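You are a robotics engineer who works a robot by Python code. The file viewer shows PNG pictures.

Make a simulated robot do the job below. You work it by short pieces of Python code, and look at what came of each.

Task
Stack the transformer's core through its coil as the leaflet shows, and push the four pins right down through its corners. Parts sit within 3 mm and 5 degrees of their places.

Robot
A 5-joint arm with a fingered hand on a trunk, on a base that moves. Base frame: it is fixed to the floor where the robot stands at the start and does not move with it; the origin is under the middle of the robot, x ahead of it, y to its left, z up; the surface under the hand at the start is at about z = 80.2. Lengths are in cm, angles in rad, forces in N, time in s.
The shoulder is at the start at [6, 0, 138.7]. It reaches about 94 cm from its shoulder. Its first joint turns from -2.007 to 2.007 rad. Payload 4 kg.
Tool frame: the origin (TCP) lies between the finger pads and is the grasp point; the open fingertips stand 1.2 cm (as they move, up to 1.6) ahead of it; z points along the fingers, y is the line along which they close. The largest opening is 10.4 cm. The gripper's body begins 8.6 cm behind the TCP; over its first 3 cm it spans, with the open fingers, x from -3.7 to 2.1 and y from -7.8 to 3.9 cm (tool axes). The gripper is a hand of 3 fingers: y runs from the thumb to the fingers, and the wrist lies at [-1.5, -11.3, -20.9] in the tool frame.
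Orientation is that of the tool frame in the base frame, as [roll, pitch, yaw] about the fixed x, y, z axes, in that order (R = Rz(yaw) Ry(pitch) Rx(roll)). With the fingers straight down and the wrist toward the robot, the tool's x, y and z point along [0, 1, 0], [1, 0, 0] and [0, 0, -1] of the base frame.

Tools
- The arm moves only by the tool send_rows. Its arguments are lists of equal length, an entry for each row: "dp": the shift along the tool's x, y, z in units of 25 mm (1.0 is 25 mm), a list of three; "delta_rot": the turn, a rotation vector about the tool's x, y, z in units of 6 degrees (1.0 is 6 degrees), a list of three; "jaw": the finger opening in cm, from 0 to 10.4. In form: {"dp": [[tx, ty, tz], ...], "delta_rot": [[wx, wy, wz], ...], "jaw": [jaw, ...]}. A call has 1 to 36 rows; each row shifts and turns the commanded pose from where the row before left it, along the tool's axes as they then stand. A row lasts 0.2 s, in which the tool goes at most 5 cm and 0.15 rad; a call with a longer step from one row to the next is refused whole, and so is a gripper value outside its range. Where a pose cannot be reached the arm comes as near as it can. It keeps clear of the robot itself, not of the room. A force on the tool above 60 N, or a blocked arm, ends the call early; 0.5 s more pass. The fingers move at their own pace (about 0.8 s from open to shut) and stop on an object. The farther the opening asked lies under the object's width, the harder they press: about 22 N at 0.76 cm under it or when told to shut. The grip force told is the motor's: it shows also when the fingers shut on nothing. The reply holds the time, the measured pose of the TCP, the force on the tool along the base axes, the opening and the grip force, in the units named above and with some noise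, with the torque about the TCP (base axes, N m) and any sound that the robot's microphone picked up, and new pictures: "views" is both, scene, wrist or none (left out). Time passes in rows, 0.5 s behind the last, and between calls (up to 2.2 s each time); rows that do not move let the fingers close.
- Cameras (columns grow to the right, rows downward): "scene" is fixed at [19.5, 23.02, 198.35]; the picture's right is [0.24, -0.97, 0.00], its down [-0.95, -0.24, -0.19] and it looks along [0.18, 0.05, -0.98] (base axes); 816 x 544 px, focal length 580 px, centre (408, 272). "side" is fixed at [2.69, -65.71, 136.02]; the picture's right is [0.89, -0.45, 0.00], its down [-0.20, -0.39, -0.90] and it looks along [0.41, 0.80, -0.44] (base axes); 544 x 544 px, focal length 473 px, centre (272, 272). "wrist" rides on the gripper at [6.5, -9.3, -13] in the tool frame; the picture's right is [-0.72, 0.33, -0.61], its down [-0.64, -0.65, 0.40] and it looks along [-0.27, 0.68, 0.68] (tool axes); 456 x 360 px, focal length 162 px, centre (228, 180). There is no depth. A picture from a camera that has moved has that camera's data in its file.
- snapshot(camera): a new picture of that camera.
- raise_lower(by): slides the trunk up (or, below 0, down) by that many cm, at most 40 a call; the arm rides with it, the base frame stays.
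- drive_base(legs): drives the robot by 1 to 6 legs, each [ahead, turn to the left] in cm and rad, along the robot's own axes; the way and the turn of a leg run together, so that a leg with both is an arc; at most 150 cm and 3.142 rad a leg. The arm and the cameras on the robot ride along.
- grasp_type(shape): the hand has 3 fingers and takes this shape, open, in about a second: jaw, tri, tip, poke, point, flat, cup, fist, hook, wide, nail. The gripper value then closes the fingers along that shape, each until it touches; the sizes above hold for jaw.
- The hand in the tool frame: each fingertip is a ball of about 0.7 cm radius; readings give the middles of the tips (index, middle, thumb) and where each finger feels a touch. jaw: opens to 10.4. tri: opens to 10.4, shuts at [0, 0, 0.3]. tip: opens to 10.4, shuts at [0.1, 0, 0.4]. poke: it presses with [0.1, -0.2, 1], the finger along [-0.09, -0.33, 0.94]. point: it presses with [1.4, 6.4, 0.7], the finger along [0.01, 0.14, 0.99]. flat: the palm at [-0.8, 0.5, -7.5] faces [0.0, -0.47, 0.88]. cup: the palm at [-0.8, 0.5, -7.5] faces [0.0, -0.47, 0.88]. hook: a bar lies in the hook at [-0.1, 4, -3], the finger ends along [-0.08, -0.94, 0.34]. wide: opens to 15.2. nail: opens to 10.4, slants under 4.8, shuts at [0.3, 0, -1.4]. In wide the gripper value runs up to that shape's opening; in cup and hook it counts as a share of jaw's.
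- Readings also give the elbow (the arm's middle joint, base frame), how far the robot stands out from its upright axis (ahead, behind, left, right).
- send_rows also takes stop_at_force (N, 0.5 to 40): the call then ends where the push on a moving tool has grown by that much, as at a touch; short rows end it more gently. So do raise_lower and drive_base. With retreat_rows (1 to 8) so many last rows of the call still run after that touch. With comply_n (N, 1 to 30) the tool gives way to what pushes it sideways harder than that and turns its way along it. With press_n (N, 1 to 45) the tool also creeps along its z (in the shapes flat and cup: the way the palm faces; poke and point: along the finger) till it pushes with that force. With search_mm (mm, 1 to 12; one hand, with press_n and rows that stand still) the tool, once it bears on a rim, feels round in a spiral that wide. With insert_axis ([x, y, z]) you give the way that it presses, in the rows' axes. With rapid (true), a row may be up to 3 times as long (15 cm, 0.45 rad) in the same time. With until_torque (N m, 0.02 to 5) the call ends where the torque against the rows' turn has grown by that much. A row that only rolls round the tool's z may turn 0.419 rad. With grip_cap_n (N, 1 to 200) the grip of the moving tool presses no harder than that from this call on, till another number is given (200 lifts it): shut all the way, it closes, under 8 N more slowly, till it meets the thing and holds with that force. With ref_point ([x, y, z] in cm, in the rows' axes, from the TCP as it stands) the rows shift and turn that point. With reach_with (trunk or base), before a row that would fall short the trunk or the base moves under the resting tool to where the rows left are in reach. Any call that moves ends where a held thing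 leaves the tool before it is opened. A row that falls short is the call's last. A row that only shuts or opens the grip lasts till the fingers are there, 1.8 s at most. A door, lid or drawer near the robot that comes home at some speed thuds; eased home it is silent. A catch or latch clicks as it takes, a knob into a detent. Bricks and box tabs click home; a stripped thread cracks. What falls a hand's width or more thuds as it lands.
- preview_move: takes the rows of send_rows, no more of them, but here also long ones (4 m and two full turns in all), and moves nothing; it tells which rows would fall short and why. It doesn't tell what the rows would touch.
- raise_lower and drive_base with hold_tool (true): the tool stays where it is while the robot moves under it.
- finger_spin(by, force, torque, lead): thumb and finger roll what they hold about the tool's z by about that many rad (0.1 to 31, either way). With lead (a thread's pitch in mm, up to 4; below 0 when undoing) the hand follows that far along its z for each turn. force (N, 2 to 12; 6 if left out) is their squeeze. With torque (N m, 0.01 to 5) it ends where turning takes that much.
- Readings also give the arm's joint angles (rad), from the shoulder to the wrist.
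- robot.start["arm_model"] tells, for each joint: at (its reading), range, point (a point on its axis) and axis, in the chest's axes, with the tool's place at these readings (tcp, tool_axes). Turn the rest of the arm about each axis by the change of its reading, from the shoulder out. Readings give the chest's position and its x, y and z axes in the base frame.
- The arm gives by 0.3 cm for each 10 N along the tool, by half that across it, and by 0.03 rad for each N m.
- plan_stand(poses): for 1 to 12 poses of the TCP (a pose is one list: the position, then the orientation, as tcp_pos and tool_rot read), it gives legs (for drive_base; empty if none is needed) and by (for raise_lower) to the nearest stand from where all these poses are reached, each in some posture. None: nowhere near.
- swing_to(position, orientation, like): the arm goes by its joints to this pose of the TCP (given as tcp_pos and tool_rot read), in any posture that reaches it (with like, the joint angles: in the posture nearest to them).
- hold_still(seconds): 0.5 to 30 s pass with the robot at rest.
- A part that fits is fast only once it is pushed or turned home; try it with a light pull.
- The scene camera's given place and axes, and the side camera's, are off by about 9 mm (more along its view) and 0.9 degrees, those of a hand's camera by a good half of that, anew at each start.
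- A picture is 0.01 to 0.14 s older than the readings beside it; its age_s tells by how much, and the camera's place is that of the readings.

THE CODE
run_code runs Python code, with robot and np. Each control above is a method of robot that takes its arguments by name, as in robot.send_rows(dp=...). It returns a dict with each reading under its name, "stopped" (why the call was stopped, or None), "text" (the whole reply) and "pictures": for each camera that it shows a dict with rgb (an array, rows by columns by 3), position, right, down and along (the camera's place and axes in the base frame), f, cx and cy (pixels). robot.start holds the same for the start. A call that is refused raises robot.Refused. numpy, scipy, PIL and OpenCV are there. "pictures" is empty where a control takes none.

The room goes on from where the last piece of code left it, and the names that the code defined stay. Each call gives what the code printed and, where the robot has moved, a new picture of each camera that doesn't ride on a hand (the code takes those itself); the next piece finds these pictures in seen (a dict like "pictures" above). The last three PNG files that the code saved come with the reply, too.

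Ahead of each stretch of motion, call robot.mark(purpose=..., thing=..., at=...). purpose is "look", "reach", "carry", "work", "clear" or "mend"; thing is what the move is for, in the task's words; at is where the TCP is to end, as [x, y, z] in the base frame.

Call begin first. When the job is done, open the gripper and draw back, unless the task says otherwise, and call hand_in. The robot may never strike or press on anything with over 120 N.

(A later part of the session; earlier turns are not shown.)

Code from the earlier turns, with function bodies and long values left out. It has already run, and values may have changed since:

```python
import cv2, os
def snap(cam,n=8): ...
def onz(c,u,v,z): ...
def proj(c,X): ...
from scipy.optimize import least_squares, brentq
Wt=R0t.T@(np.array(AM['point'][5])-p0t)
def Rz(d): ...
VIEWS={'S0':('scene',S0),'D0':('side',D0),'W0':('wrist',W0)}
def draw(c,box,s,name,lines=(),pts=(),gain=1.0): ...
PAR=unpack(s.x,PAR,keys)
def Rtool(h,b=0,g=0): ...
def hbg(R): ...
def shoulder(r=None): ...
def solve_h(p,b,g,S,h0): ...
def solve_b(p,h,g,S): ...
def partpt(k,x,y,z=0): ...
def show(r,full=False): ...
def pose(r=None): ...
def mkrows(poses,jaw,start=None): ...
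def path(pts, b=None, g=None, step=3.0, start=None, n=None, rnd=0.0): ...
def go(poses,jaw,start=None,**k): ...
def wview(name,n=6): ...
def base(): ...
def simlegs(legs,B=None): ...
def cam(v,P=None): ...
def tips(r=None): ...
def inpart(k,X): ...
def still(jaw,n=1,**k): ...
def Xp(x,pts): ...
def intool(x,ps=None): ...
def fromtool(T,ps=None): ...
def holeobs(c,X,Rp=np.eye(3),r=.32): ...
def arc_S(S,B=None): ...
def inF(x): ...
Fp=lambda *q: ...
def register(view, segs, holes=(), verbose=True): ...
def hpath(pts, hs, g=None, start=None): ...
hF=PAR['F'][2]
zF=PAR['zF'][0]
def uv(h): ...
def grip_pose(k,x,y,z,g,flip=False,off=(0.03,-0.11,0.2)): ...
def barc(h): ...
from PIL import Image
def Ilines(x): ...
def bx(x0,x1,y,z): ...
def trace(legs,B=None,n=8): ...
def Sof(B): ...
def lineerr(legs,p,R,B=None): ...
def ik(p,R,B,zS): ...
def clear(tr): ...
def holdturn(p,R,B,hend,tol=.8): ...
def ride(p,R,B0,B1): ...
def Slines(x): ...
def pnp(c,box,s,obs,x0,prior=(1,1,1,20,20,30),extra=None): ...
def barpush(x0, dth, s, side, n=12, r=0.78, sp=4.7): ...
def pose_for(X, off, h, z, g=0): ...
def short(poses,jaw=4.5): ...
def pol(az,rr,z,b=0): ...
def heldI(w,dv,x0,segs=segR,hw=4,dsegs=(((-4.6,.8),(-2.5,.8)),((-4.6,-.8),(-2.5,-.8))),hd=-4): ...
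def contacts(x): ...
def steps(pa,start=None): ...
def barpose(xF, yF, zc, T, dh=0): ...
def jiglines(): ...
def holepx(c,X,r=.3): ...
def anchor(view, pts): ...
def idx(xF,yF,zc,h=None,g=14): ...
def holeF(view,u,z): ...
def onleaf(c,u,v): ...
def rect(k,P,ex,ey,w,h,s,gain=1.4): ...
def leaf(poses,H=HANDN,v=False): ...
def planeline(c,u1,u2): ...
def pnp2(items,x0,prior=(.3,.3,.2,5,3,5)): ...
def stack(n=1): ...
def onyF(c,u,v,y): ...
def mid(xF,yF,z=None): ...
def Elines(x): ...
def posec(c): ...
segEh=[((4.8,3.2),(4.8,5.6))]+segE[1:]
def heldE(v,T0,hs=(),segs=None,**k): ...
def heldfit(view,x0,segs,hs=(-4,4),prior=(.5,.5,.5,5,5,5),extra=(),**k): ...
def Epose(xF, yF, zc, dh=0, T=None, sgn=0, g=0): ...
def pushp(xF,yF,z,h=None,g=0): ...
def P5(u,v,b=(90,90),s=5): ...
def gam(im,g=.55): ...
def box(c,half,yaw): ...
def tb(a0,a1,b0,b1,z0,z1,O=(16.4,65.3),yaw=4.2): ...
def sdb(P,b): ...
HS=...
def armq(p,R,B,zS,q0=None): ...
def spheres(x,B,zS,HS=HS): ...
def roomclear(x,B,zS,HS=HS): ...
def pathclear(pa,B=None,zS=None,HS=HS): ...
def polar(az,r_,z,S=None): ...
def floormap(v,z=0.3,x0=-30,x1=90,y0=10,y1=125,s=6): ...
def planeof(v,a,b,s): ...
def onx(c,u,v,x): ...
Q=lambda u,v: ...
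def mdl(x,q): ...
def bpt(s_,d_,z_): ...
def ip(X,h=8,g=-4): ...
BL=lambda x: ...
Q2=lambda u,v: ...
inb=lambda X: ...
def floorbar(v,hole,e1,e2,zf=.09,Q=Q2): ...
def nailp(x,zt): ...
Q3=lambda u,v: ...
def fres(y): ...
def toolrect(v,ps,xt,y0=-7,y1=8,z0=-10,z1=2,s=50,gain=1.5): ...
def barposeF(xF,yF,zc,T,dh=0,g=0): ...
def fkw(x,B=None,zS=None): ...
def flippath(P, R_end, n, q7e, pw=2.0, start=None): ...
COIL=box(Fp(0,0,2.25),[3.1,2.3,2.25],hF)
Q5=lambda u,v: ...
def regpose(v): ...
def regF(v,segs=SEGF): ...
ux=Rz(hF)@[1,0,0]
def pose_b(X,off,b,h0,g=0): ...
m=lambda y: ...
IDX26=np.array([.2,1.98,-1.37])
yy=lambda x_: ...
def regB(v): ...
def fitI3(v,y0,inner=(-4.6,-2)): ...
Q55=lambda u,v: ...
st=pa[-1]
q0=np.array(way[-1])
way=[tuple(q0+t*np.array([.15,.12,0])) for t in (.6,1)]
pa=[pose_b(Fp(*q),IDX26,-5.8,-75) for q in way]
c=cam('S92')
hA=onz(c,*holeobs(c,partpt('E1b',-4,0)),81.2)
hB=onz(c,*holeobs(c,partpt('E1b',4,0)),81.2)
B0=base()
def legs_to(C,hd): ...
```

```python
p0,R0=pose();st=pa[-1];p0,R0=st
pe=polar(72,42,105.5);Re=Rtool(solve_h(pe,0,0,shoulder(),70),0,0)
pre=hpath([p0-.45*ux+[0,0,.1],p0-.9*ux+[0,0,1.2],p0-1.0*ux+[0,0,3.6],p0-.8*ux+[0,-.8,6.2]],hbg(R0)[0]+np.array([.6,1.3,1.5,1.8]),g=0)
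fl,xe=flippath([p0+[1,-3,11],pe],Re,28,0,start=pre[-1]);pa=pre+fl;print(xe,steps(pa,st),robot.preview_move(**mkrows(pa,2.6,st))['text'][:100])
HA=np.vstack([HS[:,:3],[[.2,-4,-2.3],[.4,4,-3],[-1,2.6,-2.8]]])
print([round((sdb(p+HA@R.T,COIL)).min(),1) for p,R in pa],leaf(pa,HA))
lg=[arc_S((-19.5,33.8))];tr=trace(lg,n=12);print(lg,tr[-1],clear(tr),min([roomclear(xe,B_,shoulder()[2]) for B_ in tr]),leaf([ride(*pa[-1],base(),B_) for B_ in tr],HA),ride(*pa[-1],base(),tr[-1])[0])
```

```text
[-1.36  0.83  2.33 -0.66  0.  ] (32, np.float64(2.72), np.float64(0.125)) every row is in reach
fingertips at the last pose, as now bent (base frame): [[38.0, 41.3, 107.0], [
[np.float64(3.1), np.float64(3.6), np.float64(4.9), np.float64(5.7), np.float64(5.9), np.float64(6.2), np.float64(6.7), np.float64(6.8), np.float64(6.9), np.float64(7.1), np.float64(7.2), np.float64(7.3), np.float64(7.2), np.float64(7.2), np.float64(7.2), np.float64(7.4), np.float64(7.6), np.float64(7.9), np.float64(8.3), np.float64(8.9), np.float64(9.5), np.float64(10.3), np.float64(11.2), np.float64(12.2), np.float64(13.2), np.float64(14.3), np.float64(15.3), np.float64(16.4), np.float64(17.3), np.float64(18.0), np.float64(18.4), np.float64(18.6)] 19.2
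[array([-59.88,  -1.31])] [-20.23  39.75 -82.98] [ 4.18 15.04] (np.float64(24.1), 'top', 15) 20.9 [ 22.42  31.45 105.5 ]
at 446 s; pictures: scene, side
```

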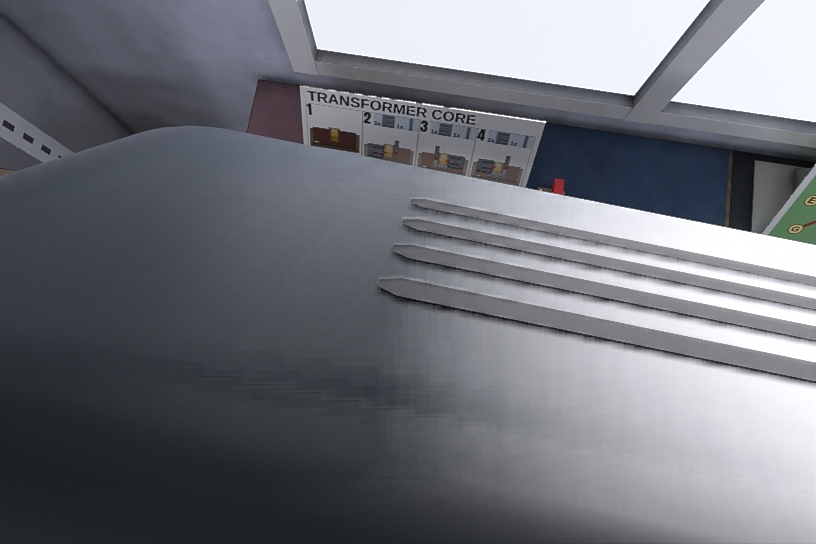

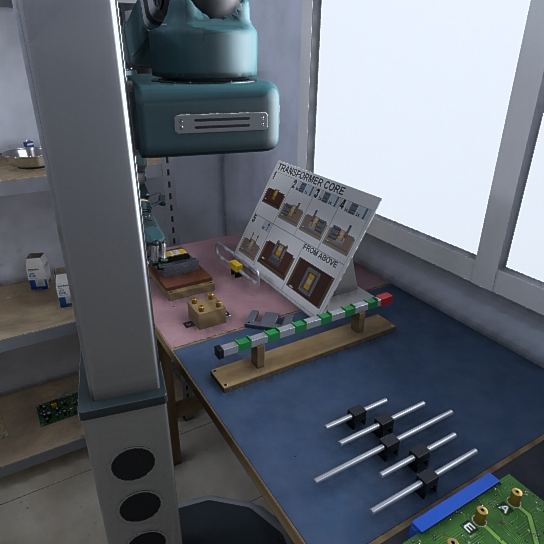

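```python
robot.mark(purpose='clear',thing='I bar of the core',at=pe.round(1).tolist())
r=go(pa,[2.6]*6+[10.4]*26,start=st)
if r['stopped'] is None:
    lg=[arc_S((-19.5,33.8))];tr=trace(lg,n=12)
    pg=np.r_[partpt('E1b',0,2.15)[:2],81.36]
    robot.mark(purpose='reach',thing='last E plate of the core',at=pg.round(2).tolist())
    r=show(robot.drive_base(legs=[[float(lg[0][0]),float(lg[0][1])]]))
    r=show(robot.raise_lower(by=-15))
    wview('W118',8);VIEWS['S118']=('scene',snap('scene',12))
    draw(cam('W118'),(0,0,456,360),2.5,'w.png',lines=stack(3)+jiglines()[:1]+Elines(np.r_[partpt('E1b',0,0),PAR['E1b'][2],0,0]),gain=1.2)
    print(base())
```

```text
stop: None | t 453.4 tcp [37.74, 39.31, 105.7] hbg [70.2  -0.06  0.03] F [0.3, -1.3, -0.4] T [0.01, 0.01, -0.02] open 10.0 grip 0.1
   q [-1.361, 0.826, 0.0, 2.33, 0.0, -0.661, 0.0] base [19.04, 0.37, -0.13] S [ 24.81  -0.71 141.75] tips [[-0.05, 5.35, 0.35], [-0.93, -0.39, -4.67], [-0.02, -5.93, 0.18]] {"joints allow a turn about the tool's z of": [0.0, 0.0]}
   err pos [-0.05  0.07  0.2 ] rot(deg) [-0.05 -0.04  0.25] con 0.001
stop: None | t 457.6 tcp [22.43, 31.7, 105.64] hbg [-4.92  0.11  0.15] F [0.4, -0.1, 0.2] T [-0.02, 0.02, 0.02] open 10.0 grip 0.2
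   q [-1.361, 0.826, 0.0, 2.33, 0.0, -0.658, 0.002] base [-19.94, 39.82, -1.441] S [-19.66  33.58 141.81] tips [[-0.05, 5.35, 0.35], [-0.93, -0.39, -4.67], [-0.02, -5.93, 0.18]] {'cut short': 'leg 1'}
stop: None | t 459.9 tcp [22.56, 31.66, 90.64] hbg [-4.92  0.11  0.03] F [-0.9, 0.2, -0.5] T [0.01, 0.0, 0.0] open 10.0 grip 0.0
   q [-1.361, 0.826, 0.0, 2.328, 0.0, -0.658, 0.002] base [-19.94, 39.82, -1.443] S [-19.48  33.68 126.84] tips [[-0.05, 5.35, 0.35], [-0.93, -0.39, -4.67], [-0.02, -5.93, 0.18]] {}
[-20.23  39.62 -82.75]
at 460 s; pictures: scene, side, w.png
```

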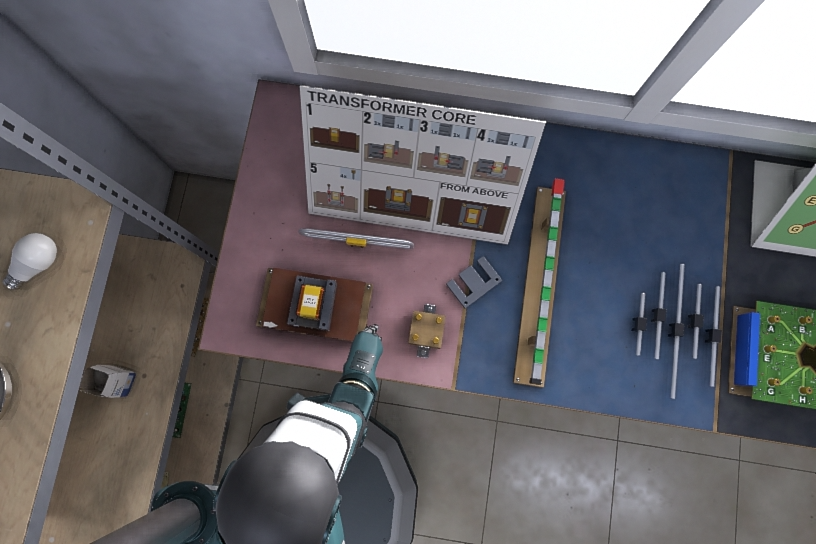

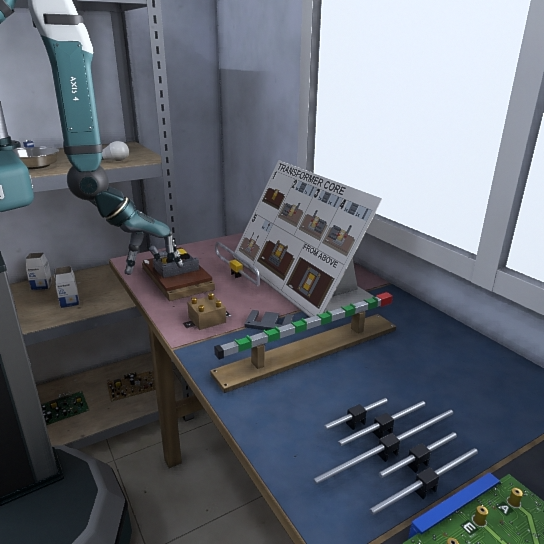

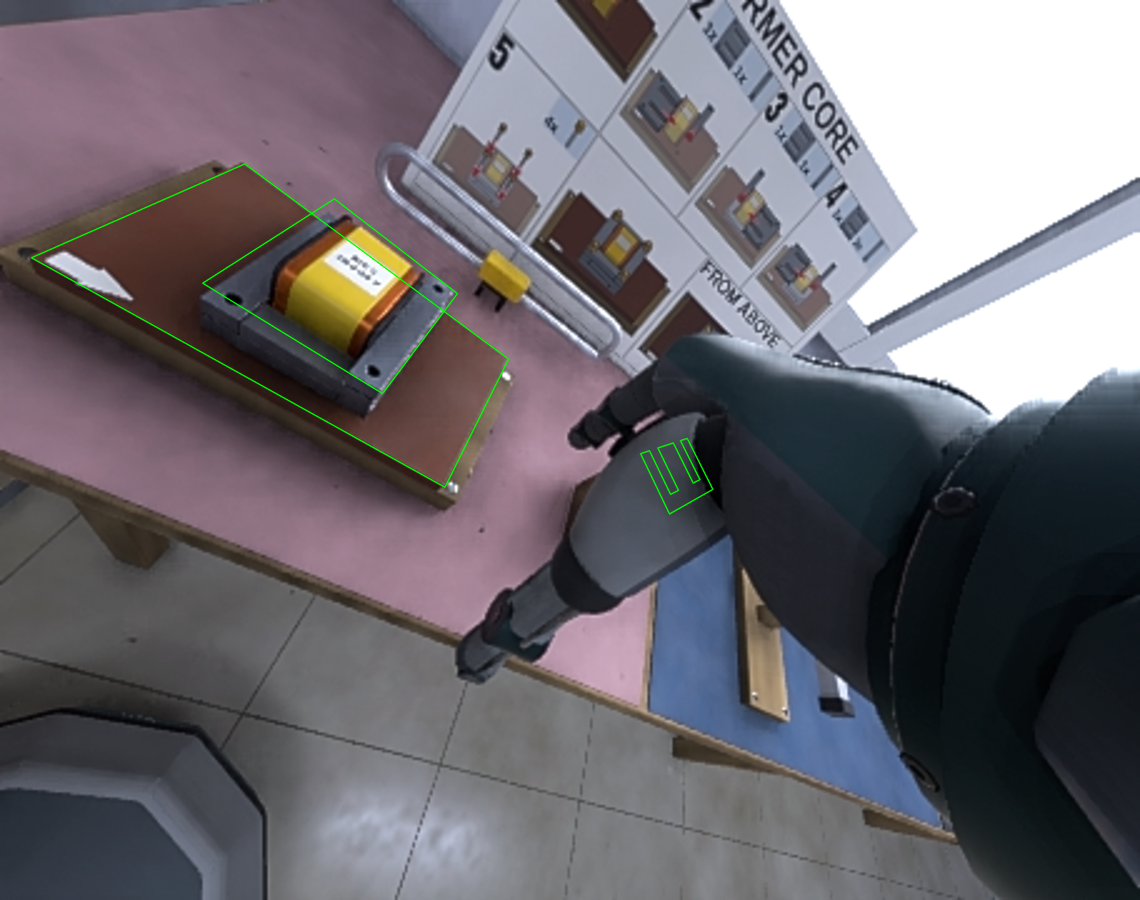

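```python
PAR['E1c']=np.array([40.83,12.5,-40.1])
r=show(robot.grasp_type(shape='tip'))
pg,Rg=grip_pose('E1c',0,2.12,81.36,0,off=(0.05,-0.08,0.33));print(pg,hbg(Rg))
p0,R0=pose();hv=pg+[0,0,1.5]
pa=path([(33,22.5,90),hv+[-1.5,1.3,4.5],hv+[0,0,1.8],hv],b=hbg(Rg)[1],g=0,n=16,rnd=3)
PB=box([30.8,22,82.7],[3.3,3.3,2.6],5)
HT=np.vstack([HS[5:],[[0,2.4,.35,.7],[0,-2.4,.35,.7],[0,-3.3,-2.2,1],[0,-4,-5.5,1.3],[-1,2.6,-2.8,.9],[0,3.5,-3,1]]])
print(steps(pa),short(pa,3.5),hbg(pa[-1][1]),leaf(pa,HT[:,:3]),min((sdb(p+HT[:,:3]@R.T,PB)-HT[:,3]).min() for p,R in pa))
robot.mark(purpose='reach',thing='last E plate of the core',at=pg.round(2).tolist())
r=go(pa,3.5,grip_cap_n=200)
print(inpart('E1c',tips()))
wview('W119');c=cam('W119')
draw(c,(100,100,300,300),5,'w.png',lines=Elines(np.r_[partpt('E1c',0,0),PAR['E1c'][2],0,0]),pts=list(tips()),gain=1.2)
```

```text
stop: None | t 460.8 tcp [22.56, 31.66, 90.59] hbg [-4.92  0.11  0.15] F [0.3, -1.0, -0.5] T [0.02, -0.01, -0.01] open 10.0 grip 0.1
   q [-1.361, 0.827, 0.0, 2.328, 0.0, -0.658, 0.002] base [-19.94, 39.82, -1.443] S [-19.47  33.67 126.84] tips [[-0.05, 5.35, 0.35], [-0.93, -0.39, -4.67], [-0.02, -5.93, 0.18]] {}
[42.17 13.96 81.36] [-40.1   15.78  -0.  ]
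(16, np.float64(2.47), np.float64(0.058)) None [-40.1   15.78  -0.  ] 7.9 2.3394689963011155
stop: None | t 464.3 tcp [42.04, 14.11, 82.97] hbg [-39.82  15.76  -0.25] F [0.5, 0.6, -0.2] T [0.02, 0.03, -0.04] open 3.5 grip 0.1
   q [-1.093, 1.267, 0.0, 1.45, 0.0, -0.272, 0.435] base [-19.94, 39.82, -1.443] S [-19.46  33.67 126.84] tips [[0.08, 2.53, 0.39], [-0.93, -0.39, -4.67], [0.02, -2.56, 0.28]] {"joints allow a turn about the tool's z of": [0.0, 0.0]}
   err pos [-0.13  0.15  0.11] rot(deg) [-0.18 -0.18  0.28] con 0.001
[[ 2.42  2.21  1.42]
 [-0.51 -0.15  6.01]
 [-2.67  2.09  1.49]]
at 464 s; pictures: scene, side, w.png
```

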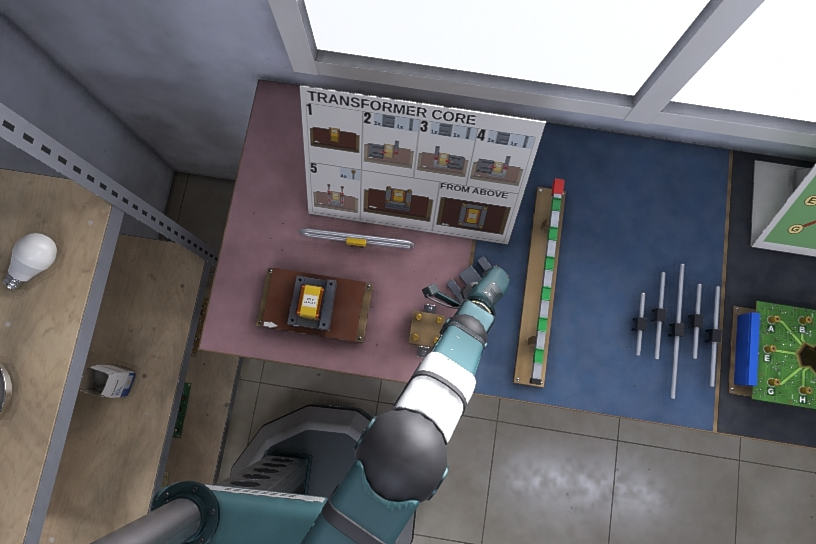

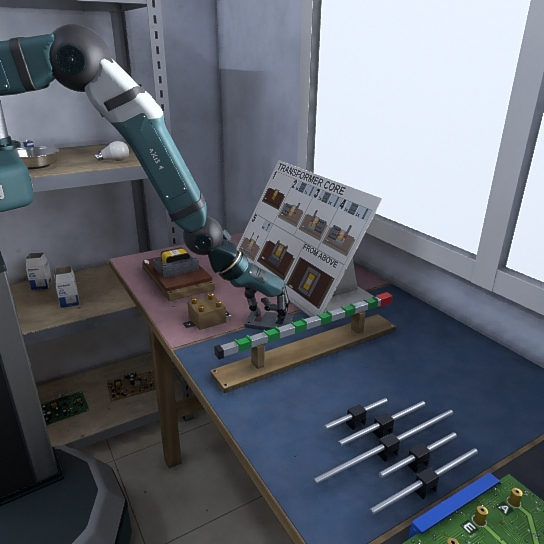

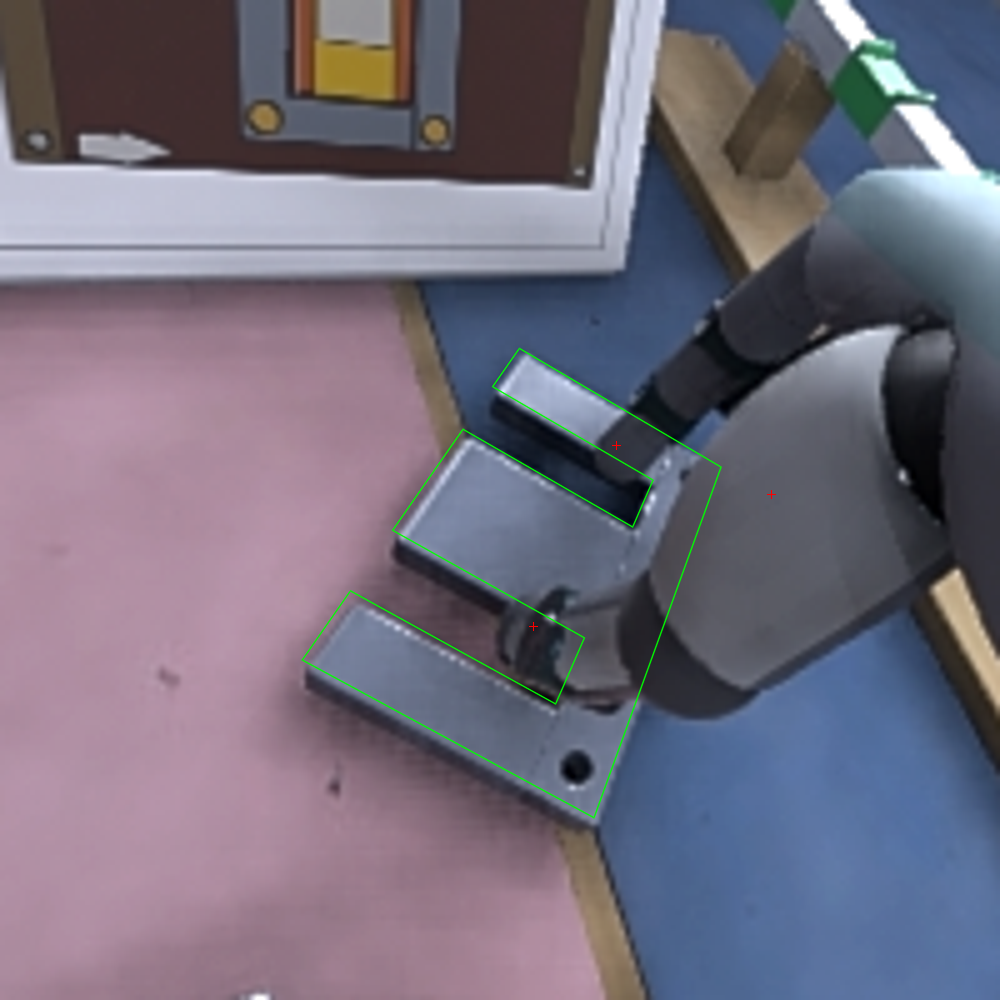

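```python
x=heldfit('W119',np.r_[partpt('E1c',0,0),PAR['E1c'][2],0,0]+[-.05,-.15,0,0,0,0],segEh,hs=(-4,),prior=(.5,.5,.05,5,.2,.2))
ps=posec(VIEWS['W119'][1]);T=intool(x,ps);print(ps[0],pose()[0],'pinch in part',T[1].T@(np.array([.05,-.05,.34])-T[0]))
PAR['E1d']=np.r_[x[:2],x[3]]
pg,Rg=grip_pose('E1d',-.05,2.13,81.3+(x[2]-81.2),0,off=(0.05,-0.05,0.34));print(pg,hbg(Rg))
st=hpath([ps[0]],hbg(ps[1])[0],g=0)[0]
pts=[st[0]+(pg-st[0])*np.array([min(1,t*2),min(1,t*2),t]) for t in (.22,.48,.72,.9,1)]
pa=hpath(pts,hbg(Rg)[0],g=0)
r=go(pa,3.5,start=st,stop_at_force=6)
wview('W120');x=heldfit('W120',x,segEh,hs=(-4,),prior=(.5,.5,.3,5,.2,.2));ps=posec(VIEWS['W120'][1]);T=intool(x,ps);print('pinch in part',T[1].T@(np.array([.05,-.05,.34])-T[0]))
draw(cam('W120'),(100,100,300,300),5,'w.png',lines=Elines(x),gain=1.2)
```

```text
fit [40.683, 12.392, 81.063, -40.135, 0.019, -1.277] +- [0.02 0.02 0.04 0.14 0.2  0.33]
 seg res [0.14, 0.02, 0.02, -0.23, 0.18, 0.03, 0.08, -0.17, -0.24] [array([0.02, 0.09])]
[41.97 14.03 82.94] [42.04 14.11 82.97] pinch in part [-0.09  2.22  1.56]
[41.97 13.91 81.16] [-40.13  15.71  -0.  ]
stop: stopped in row 5: the force on the tool changed by as much as was asked; the commanded pose now lies on the row's line, as far along as the tool got | t 466.1 tcp [41.99, 13.95, 81.44] hbg [-40.25  15.81  -0.14] F [-1.9, 1.4, 3.0] T [-0.02, 0.02, -0.03] open 3.36 grip 0.1
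   q [-1.091, 1.307, 0.0, 1.417, 0.0, -0.278, 0.44] base [-19.94, 39.82, -1.441] S [-19.51  33.69 126.84] tips [[0.02, 2.28, 0.5], [-0.93, -0.39, -4.67], [-0.02, -2.4, 0.32]] {'touch': [[-0.09, 3.1, 0.31], None, [-0.17, -2.88, 0.46]], "joints allow a turn about the tool's z of": [0.0, 0.0], 'stopped in row 5': "the force on the tool changed by as much as was asked; the commanded pose now lies on the row's line, as far along as the tool got"}
   err pos [0.02 0.04 0.28] rot(deg) [-0.02 -0.17 -0.12] con -0.0013
fit [40.884, 12.253, 81.107, -40.188, 0.079, -1.241] +- [0.01 0.01 0.03 0.13 0.22 0.17]
 seg res [0.19, 0.03, 0.09, -0.17, 0.16, 0.08, 0.04, -0.21, -0.26] [array([-0.05, -0.02])]
pinch in part [-0.06  2.12  0.11]
at 466 s; pictures: scene, side, w.png
```

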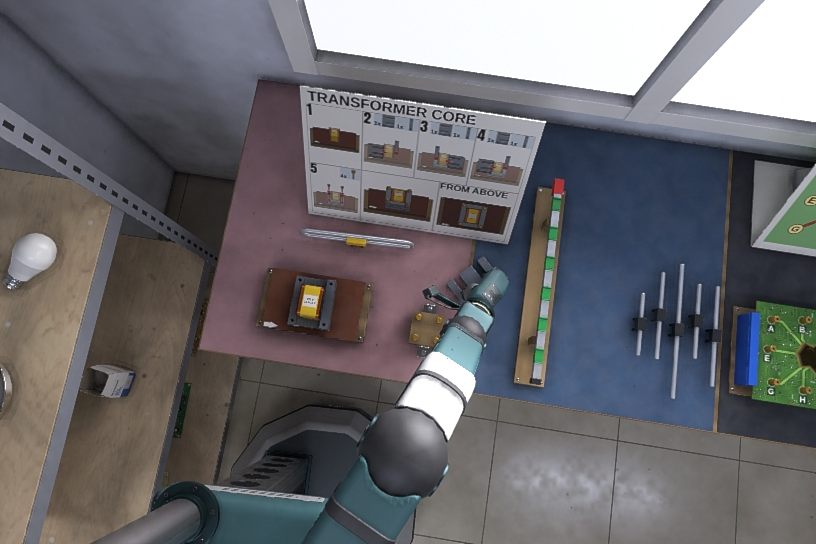

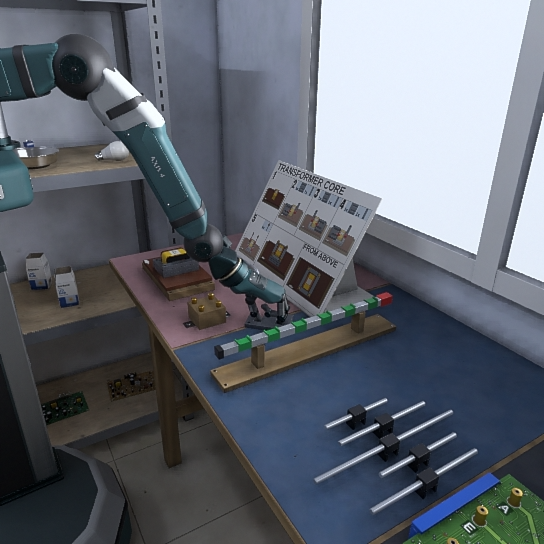

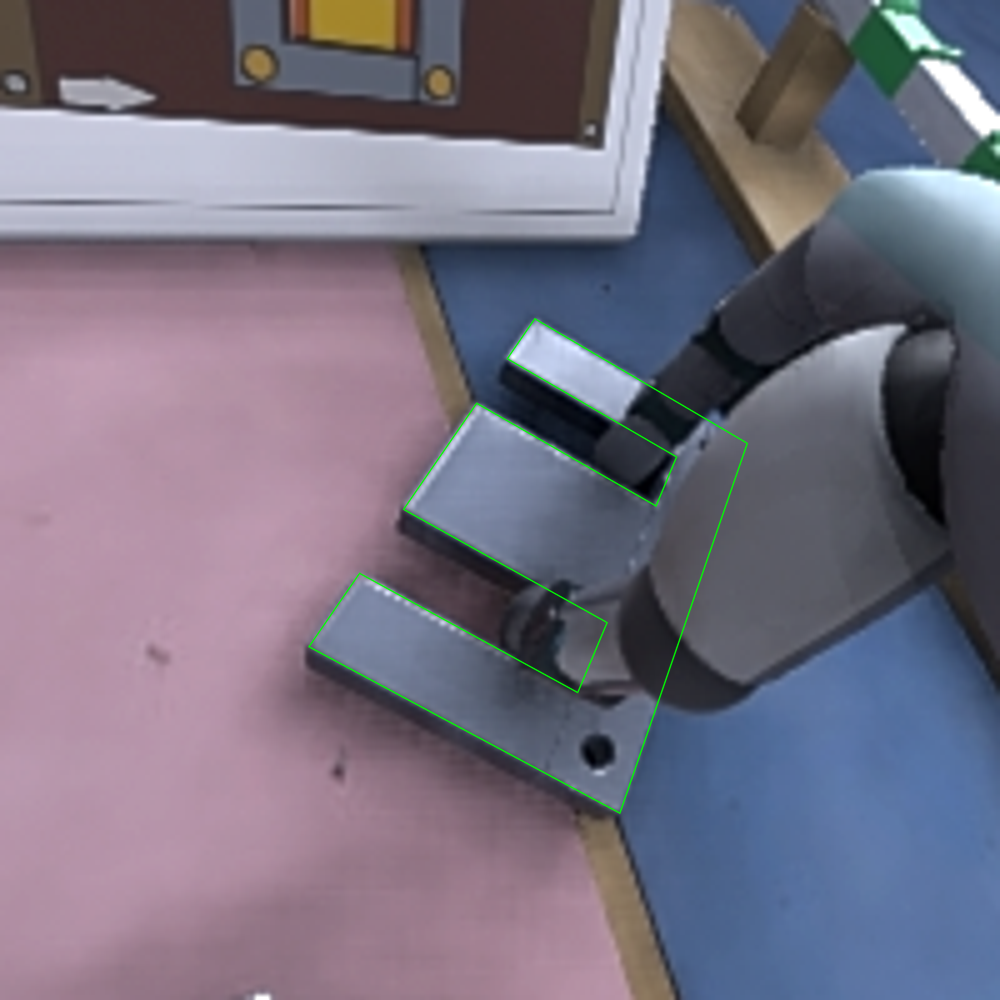

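```python
p0,R0=pose();dn_=(R0.T@[0,0,-1]).tolist()
r=still(3.1,4,press_n=6,insert_axis=dn_)
wview('W121');x=heldfit('W121',x,segEh,hs=(-4,),prior=(.5,.5,.3,5,.2,.2));ps=posec(VIEWS['W121'][1]);T=intool(x,ps);print('pinch in part',T[1].T@(np.array([.05,-.05,.34])-T[0]))
```

```text
stop: None | t 468.0 tcp [41.96, 13.97, 81.42] hbg [-40.19  15.81   0.09] F [-0.6, 0.0, 5.3] T [0.05, 0.11, 0.01] open 3.07 grip 1.0
   q [-1.091, 1.307, 0.0, 1.415, 0.0, -0.274, 0.442] base [-19.94, 39.82, -1.443] S [-19.53  33.69 126.84] tips [[0.02, 2.28, 0.5], [-0.89, -0.43, -4.97], [-0.02, -2.26, 0.25]] {'mean force': [-1.73, 0.43, 6.18], 'touch': [None, None, [-0.41, -2.12, 0.92]], "joints allow a turn about the tool's z of": [0.0, 0.0]}
fit [40.855, 12.313, 81.071, -39.783, 0.113, -1.197] +- [0.01 0.01 0.03 0.12 0.2  0.17]
 seg res [0.17, 0.02, 0.07, -0.17, 0.16, 0.02, 0.07, -0.17, -0.25] [array([-0.03,  0.01])]
pinch in part [-0.19  2.1   0.1 ]
at 468 s; pictures: scene, side
```

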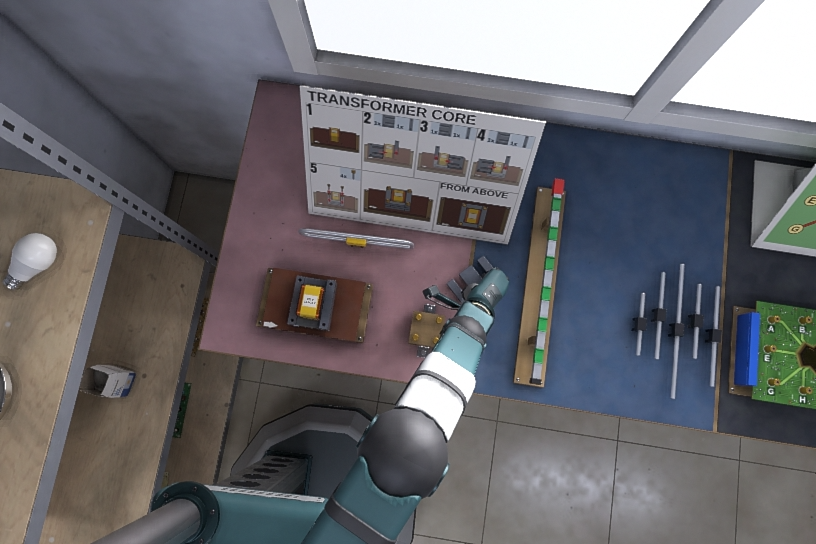

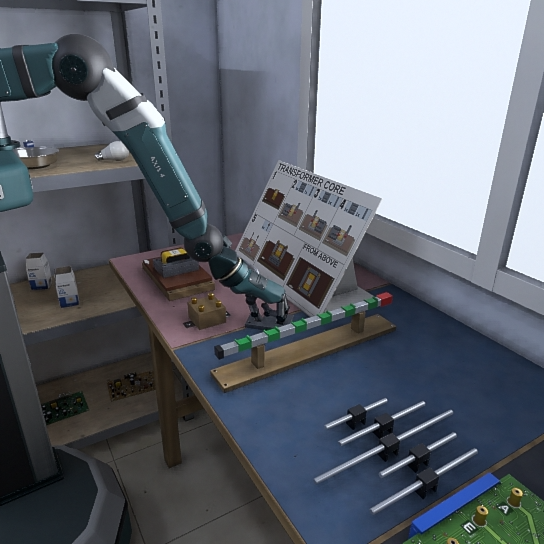

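```python
r=show(robot.send_rows(dp=[[0,0,0]]*5,delta_rot=[[0,0,0]]*5,jaw=[3.1,3.1,2.75,2.3,2.3],press_n=8,insert_axis=dn_))
wview('W122');x=heldfit('W122',x,segEh,hs=(-4,),prior=(.5,.5,.3,5,.2,.2));ps=posec(VIEWS['W122'][1]);T=intool(x,ps);print('pinch in part',T[1].T@(np.array([.05,-.05,.34])-T[0]))
robot.mark(purpose='carry',thing='last E plate of the core',at=Fp(0,3.4,3.3).round(2).tolist())
p0,R0=pose()
pa=path([p0+[0,0,1.7]],b=hbg(R0)[1],g=0,n=5)
r=go(pa,2.3)
wview('W123');x,T123=heldE('W123',T,hs=(-4,));print(x)
draw(cam('W123'),(100,100,300,300),5,'w.png',lines=Elines(x),gain=1.2)
```

```text
stop: None | t 469.7 tcp [42.06, 13.89, 81.47] hbg [-40.19  15.81   0.09] F [-2.8, 2.8, 8.3] T [0.13, 0.16, 0.03] open 2.65 grip 13.4
   q [-1.091, 1.311, 0.0, 1.41, 0.0, -0.271, 0.442] base [-19.94, 39.82, -1.441] S [-19.55  33.89 126.87] tips [[-0.06, 1.98, 0.38], [-0.89, -0.38, -5.6], [-0.05, -2.03, 0.34]] {'mean force': [-2.51, 1.05, 7.42], 'touch': [[0.06, 1.59, 0.42], None, [-0.16, -1.82, 0.5]], "joints allow a turn about the tool's z of": [0.0, 0.0]}
fit [40.817, 12.363, 81.067, -40.003, 0.172, -1.208] +- [0.01 0.01 0.03 0.13 0.21 0.16]
 seg res [0.14, 0.01, 0.08, -0.21, 0.17, 0.08, 0.04, -0.19, -0.3] [array([-0.03,  0.  ])]
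pinch in part [-0.15  2.12  0.06]
stop: None | t 471.2 tcp [42.14, 13.74, 82.79] hbg [-40.46  16.04  -0.09] F [-0.2, -0.2, -3.9] T [0.0, -0.01, 0.03] open 2.75 grip 14.0
   q [-1.089, 1.272, 0.0, 1.445, 0.0, -0.272, 0.443] base [-19.94, 39.82, -1.443] S [-19.51  33.67 126.8 ] tips [[-0.06, 2.1, 0.4], [-0.95, -0.21, -5.93], [0.01, -1.97, 0.22]] {'touch': [[-0.04, 1.63, 0.44], None, [-0.05, -1.52, 0.24]], "joints allow a turn about the tool's z of": [0.0, 0.0]}
   err pos [ 0.08 -0.15 -0.38] rot(deg) [ 0.12 -0.22 -0.07] con 0.0014
fit [41.051, 12.04, 82.363, -39.578, -2.948, -1.525] +- [0.02 0.02 0.05 0.16 0.68 0.29]
 seg res [0.09, -0.03, 0.04, -0.02, 0.11, 0.05, 0.05, -0.13, -0.2] [array([ 0.01, -0.  ])]
W123 T [-2.01  0.29 -0.18] pinch [-0.36  2.08  0.17] inF [  8.35 -33.27  -0.84 -43.78  -2.95  -1.53]
[ 41.05  12.04  82.36 -39.58  -2.95  -1.53]
at 471 s; pictures: scene, side, w.png
```

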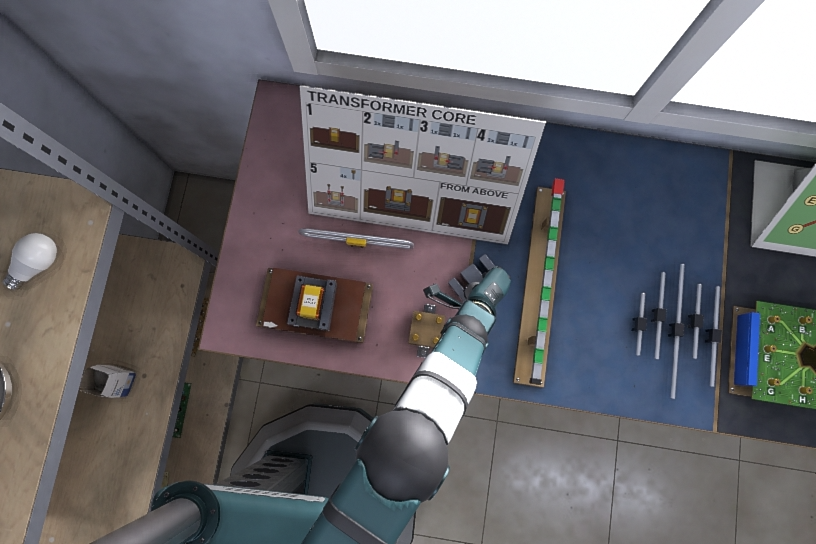

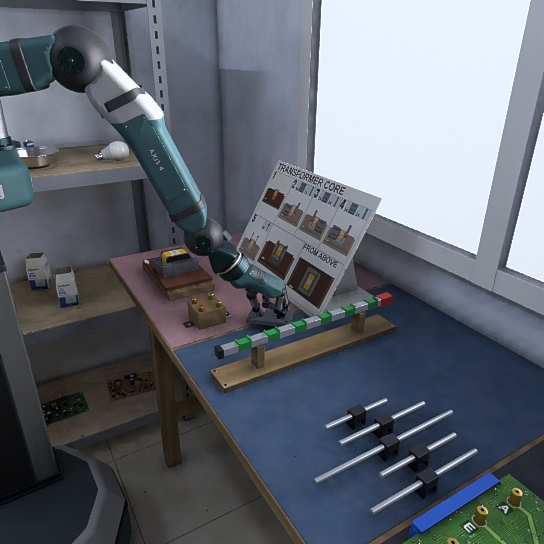

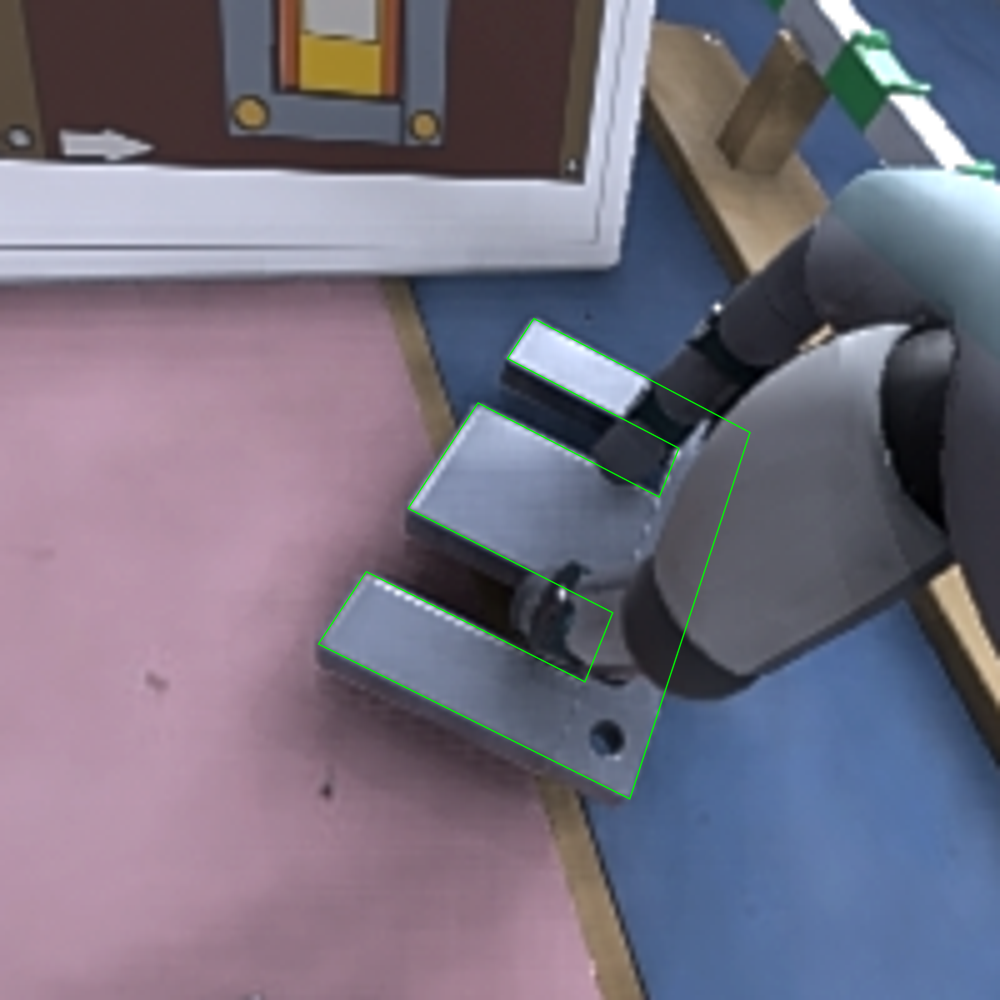

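```python
def Epose3(xF,yF,zc,dh=0,T=None,g=0):
    T=T or TE3;h=hF+180+dh;off=T[0]+T[1]@np.array([0,2.1,0])
    X=Fp(xF,yF)+Rz(hF+dh+180)@np.array([0,2.1,0])
    for i in range(4):
        p,R=pose_for(X,off,h,zF+zc,g=g);x_=fromtool(T,(p,R));h+=((hF+dh+180-x_[3]+180)%360-180)
    return p,R
xx=fromtool(T123);xx[5]=-.3;TE3=intool(xx);TE3=(TE3[0]+np.array([0,-.25,-.3]),TE3[1]);print(TE3,TE3[1].T@(np.array([0,0,.34])-TE3[0]))
for yF in (8.8,7.9,7,5.5): p,R=Epose3(0,yF,3.1);print(p,hbg(R),inF(fromtool(TE3,(p,R))))
p0,R0=pose()
pa1=path([p0+[-.6,1,4],(38.5,20.5,90),(36,25,91.5)],b=0,g=0,n=16,rnd=3)
pe,Re=Epose3(0,5.5,9.5)
pa2,xe=flippath([(32.5,30,92.5),(30.5,38,94),pe],Re,36,-2.8,pw=3.5,start=pa1[-1]);print(xe,steps(pa1),steps(pa2,pa1[-1]),short(pa1,2.3))
ECd=np.array([(a,b,c_) for a in np.linspace(-4.8,4.8,5) for b in np.linspace(-.8,5.6,4) for c_ in (0,-1)])
DIP=box([45,39,83.2],[1.5,12,3.2],5)
for p,R in (pa1+pa2)[1::3]+pa2[-1:]:
    x_=fromtool(TE3,(p,R));Pb=Xp(x_,ECd);print(p,hbg(R).round(),x_[4:].round(),'coil',sdb(Pb,COIL).min().round(1),'pins',sdb(Pb,PB).min().round(1),'dip',sdb(Pb,DIP).min().round(1),'zmin',Pb[:,2].min().round(1),'leaf',leaf([(p,R)],np.vstack([HT[:,:3],Wt])))
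```

```text
(array([-2.01,  0.04, -0.48]), array([[ 0.01,  0.95,  0.32],
       [ 1.  , -0.01, -0.  ],
       [ 0.  ,  0.32, -0.95]])) [-0.01  2.17 -0.12]
[29.8  51.32 86.49] [-176.65   15.44   -0.  ] [ 0.    8.8   3.21 -0.03 -3.33 -0.2 ]
[29.87 50.42 86.49] [-176.66   14.57   -0.  ] [ 0.    7.89  3.24 -0.03 -4.21 -0.19]
[29.94 49.52 86.49] [-176.66   13.69   -0.  ] [ 0.    6.99  3.27 -0.03 -5.08 -0.18]
[30.05 48.02 86.49] [-176.66   12.25   -0.  ] [ 0.    5.49  3.33 -0.03 -6.53 -0.16]
[-1.78  1.31  0.92  1.58 -2.8 ] (16, np.float64(1.39), np.float64(0.052)) (36, np.float64(0.75), np.float64(0.115)) None
[41.97 14.03 83.95] [-39.  15.  -0.] [-4. -0.] coil 23.8 pins 4.3 dip 8.3 zmin 82.5 leaf 8.5
[41.36 15.1  86.69] [-35.  12.  -0.] [-7. -0.] coil 22.6 pins 3.2 dip 8.2 zmin 85.1 leaf 10.3
[39.77 18.09 88.66] [-27.   8.  -0.] [-11.  -0.] coil 19.5 pins 2.4 dip 6.7 zmin 86.8 leaf 12.3
[38.03 21.34 90.26] [-19.   4.  -0.] [-15.  -0.] coil 16.6 pins 3.0 dip 4.6 zmin 88.2 leaf 14.3
[36.56 23.99 91.16] [-13.   1.  -0.] [-18.  -0.] coil 14.4 pins 4.2 dip 3.8 zmin 88.9 leaf 15.8
[35.89 25.15 91.53] [-9. -1.  1.] [-20.   1.] coil 13.5 pins 4.7 dip 4.4 zmin 89.2 leaf 16.4
[34.94 26.51 91.8 ] [ 2. -6.  7.] [-25.   7.] coil 13.2 pins 5.2 dip 5.5 zmin 88.7 leaf 17.2
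[33.68 28.32 92.16] [16. -9. 18.] [-28.  18.] coil 10.7 pins 6.1 dip 7.2 zmin 88.1 leaf 18.1
[32.59 30.21 92.54] [32. -8. 28.] [-26.  28.] coil 7.9 pins 7.2 dip 7.5 zmin 87.9 leaf 18.9
[31.93 32.3  92.93] [52. -4. 35.] [-22.  35.] coil 5.8 pins 9.0 dip 8.1 zmin 88.2 leaf 20.0
[31.39 34.44 93.33] [73. -0. 37.] [-19.  37.] coil 4.3 pins 10.4 dip 9.1 zmin 88.6 leaf 21.2
[30.86 36.58 93.72] [93.  0. 37.] [-18.  37.] coil 3.4 pins 11.3 dip 10.5 zmin 89.0 leaf 22.5
[30.5  38.75 93.87] [114.   3.  36.] [-15.  36.] coil 2.4 pins 12.3 dip 12.1 zmin 89.3 leaf 23.3
[30.37 40.97 93.67] [135.   9.  32.] [-9. 32.] coil 2.2 pins 13.6 dip 12.0 zmin 89.6 leaf 22.8
[30.26 43.19 93.42] [154.  15.  24.] [-3. 24.] coil 2.7 pins 15.2 dip 10.7 zmin 90.2 leaf 22.0
[30.16 45.42 93.18] [168.  17.  12.] [-1. 12.] coil 3.5 pins 17.2 dip 9.8 zmin 90.9 leaf 21.3
[30.07 47.46 92.95] [180.  14.   2.] [-5.  2.] coil 3.7 pins 19.6 dip 9.6 zmin 91.3 leaf 20.8
[30.05 48.02 92.89] [-177.   12.   -0.] [-7. -0.] coil 3.6 pins 20.2 dip 9.3 zmin 91.3 leaf 20.7
at 471 s; pictures: scene, side
```

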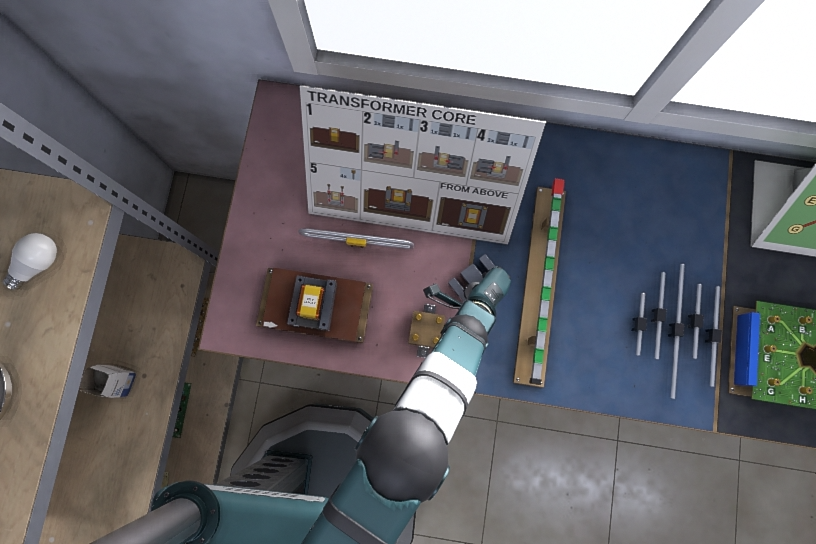

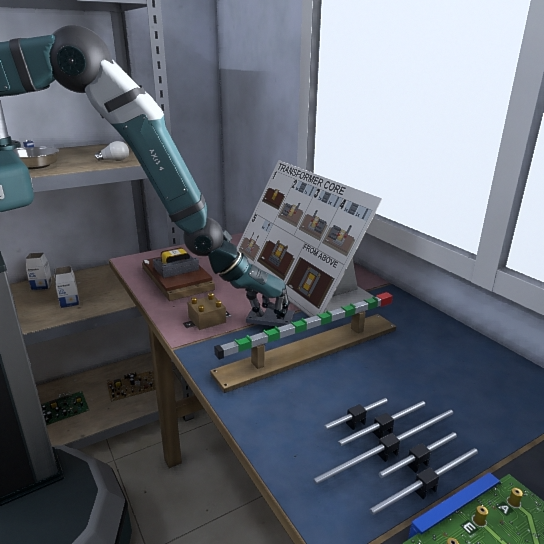

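```python
pa1=path([p0+[-.3,.6,4.2],(39,19.5,89.8),(37,23.5,91)],b=0,g=0,n=15,rnd=3)
pe=np.array([31.5,33.5,91.8]);Re=Rtool(solve_h(pe,10,0,shoulder(),170),10,0)
pa2,xe=flippath([(35,26.5,91.3),(33,30,91.6),pe],Re,36,-2.86,pw=3.5,start=pa1[-1]);print(xe,steps(pa1),steps(pa2,pa1[-1]))
o=[]
for p,R in pa1[3:]+pa2:
    Pb=Xp(fromtool(TE3,(p,R)),ECd);o.append([sdb(Pb,b_).min() for b_ in (COIL,PB,DIP)]+[leaf([(p,R)],np.vstack([HT[:,:3],Wt]))])
print(np.min(o,0))
if np.min(o)>2:
    r=go(pa1,2.3);wview('W124',4)
    if r['stopped'] is None and robot.preview_move(**mkrows(pa2,2.3,pa1[-1]))['text'].startswith('every'):
        r=go(pa2,2.3,start=pa1[-1]);wview('W125',6)
ims=[draw(cam(k),(150,145,260,275),4,None,gain=1.2) for k in ('W123','W124','W125') if k in VIEWS]
Image.fromarray(np.hstack(ims)).save('w.png')
```

```text
[-1.49  1.3   0.97  1.53 -2.86] (15, np.float64(1.36), np.float64(0.053)) (36, np.float64(0.35), np.float64(0.108))
[5.66 2.61 3.49 9.5 ]
stop: stopped in row 9: the held thing left the tool; the commanded pose is now the measured one | t 473.4 tcp [40.6, 16.66, 88.2] hbg [-29.45   8.77  -0.09] F [1.2, -0.2, -0.1] T [0.0, -0.01, 0.02] open 2.25 grip 0.1
   q [-1.131, 1.093, 0.0, 1.607, 0.0, -0.222, 0.25] base [-19.94, 39.82, -1.443] S [-19.54  33.68 126.8 ] tips [[0.04, 1.87, 0.41], [-0.94, -0.36, -5.01], [0.11, -1.9, 0.29]] {"joints allow a turn about the tool's z of": [0.0, 0.0], 'stopped in row 9': 'the held thing left the tool; the commanded pose is now the measured one'}
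   err pos [ 3.6  -6.84 -2.8 ] rot(deg) [  8.21  -3.18 -17.71] con -0.0014
at 473 s; pictures: scene, side, w.png
```

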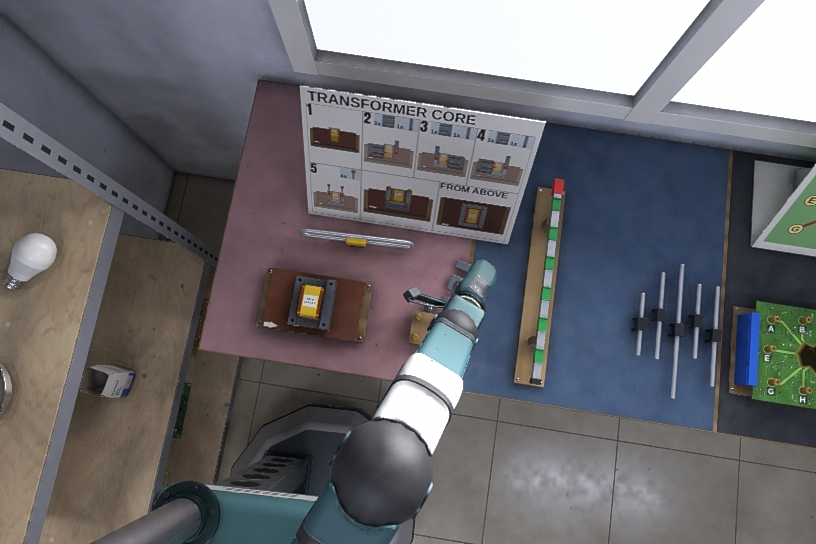

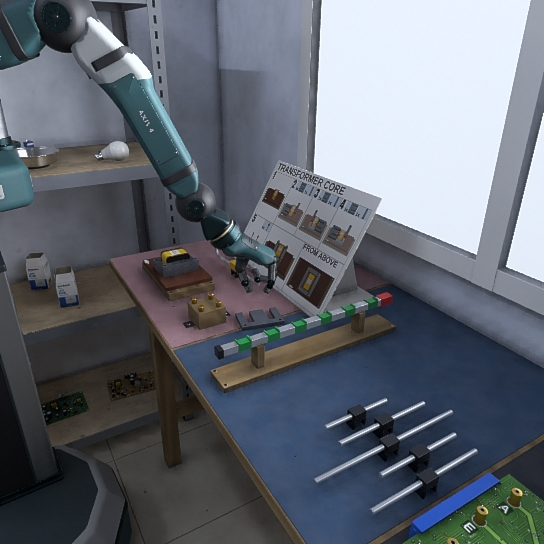

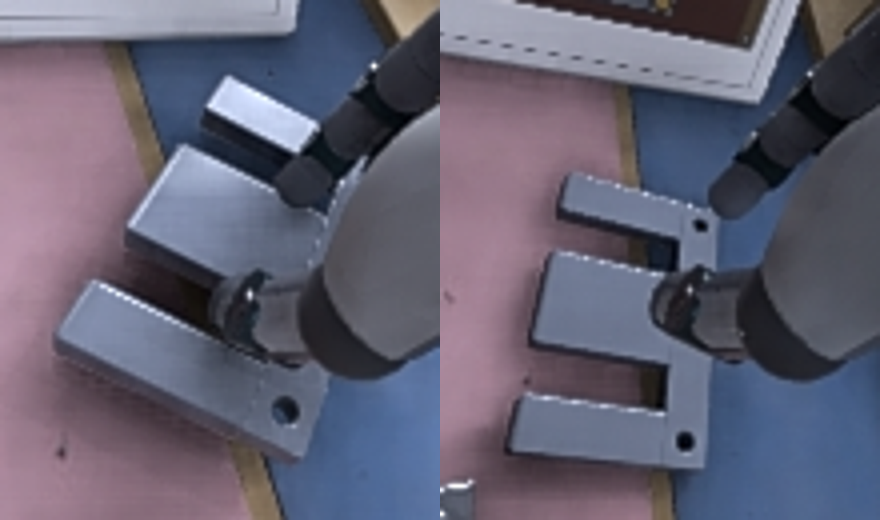

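```python
wview('W124',10);VIEWS['S124']=('scene',snap('scene',12));VIEWS['D124']=('side',snap('side',12))
c=cam('W124');hA=onz(c,*holeobs(c,onz(c,150+(685-440)/4,145+441/4,81.2)),81.2);hB=onz(c,*holeobs(c,onz(c,150+(701-440)/4,145+226/4,81.2)),81.2)
print(hA,hB,np.linalg.norm(hA-hB));PAR['E1e']=np.r_[(hA+hB)[:2]/2,np.degrees(np.arctan2(*(hB-hA)[1::-1]))];print(PAR['E1e'])
def topmap(v,z=80.2,x0=20,x1=60,y0=-2,y1=40,s=24,gain=1.3):
    c=cam(v);xs=np.arange(x1,x0,-1/s);ys=np.arange(y1,y0,-1/s);X,Y=np.meshgrid(xs,ys,indexing='ij')
    uv=proj(c,np.c_[X.ravel(),Y.ravel(),np.full(X.size,z)])
    im=cv2.remap(c['rgb'],(uv[:,0]-.5).reshape(X.shape).astype(np.float32),(uv[:,1]-.5).reshape(X.shape).astype(np.float32),cv2.INTER_CUBIC);im=np.clip(im*gain,0,255).astype(np.uint8)
    px=lambda P:np.c_[(y1-np.atleast_2d(P)[:,1])*s,(x1-np.atleast_2d(P)[:,0])*s]
    for x_ in range(int(np.ceil(x0/5)*5),x1,5):
        for y_ in range(int(np.ceil(y0/5)*5),y1,5):
            u=tuple(px([x_,y_])[0].astype(int).tolist());cv2.circle(im,u,2,(255,0,0),-1);cv2.putText(im,f'{x_},{y_}',(u[0]+2,u[1]-2),0,.4,(255,0,0))
    return im,px
im,px=topmap('S118');cv2.polylines(im,[px(Elines(np.r_[partpt('E1e',0,0),PAR['E1e'][2],0,0])[0]).astype(np.int32)],False,(0,255,0),1,cv2.LINE_AA);Image.fromarray(im).save('s.png')
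draw(cam('D124'),(170,270,320,360),7,'d.png',lines=Elines(np.r_[partpt('E1e',0,0),PAR['E1e'][2],0,0]),gain=1.2)
```

```text
[36.37 14.41 81.2 ] [44.3  13.18 81.2 ] 8.030906911510698
[40.34 13.8  -8.87]
at 473 s; pictures: s.png, d.png
```

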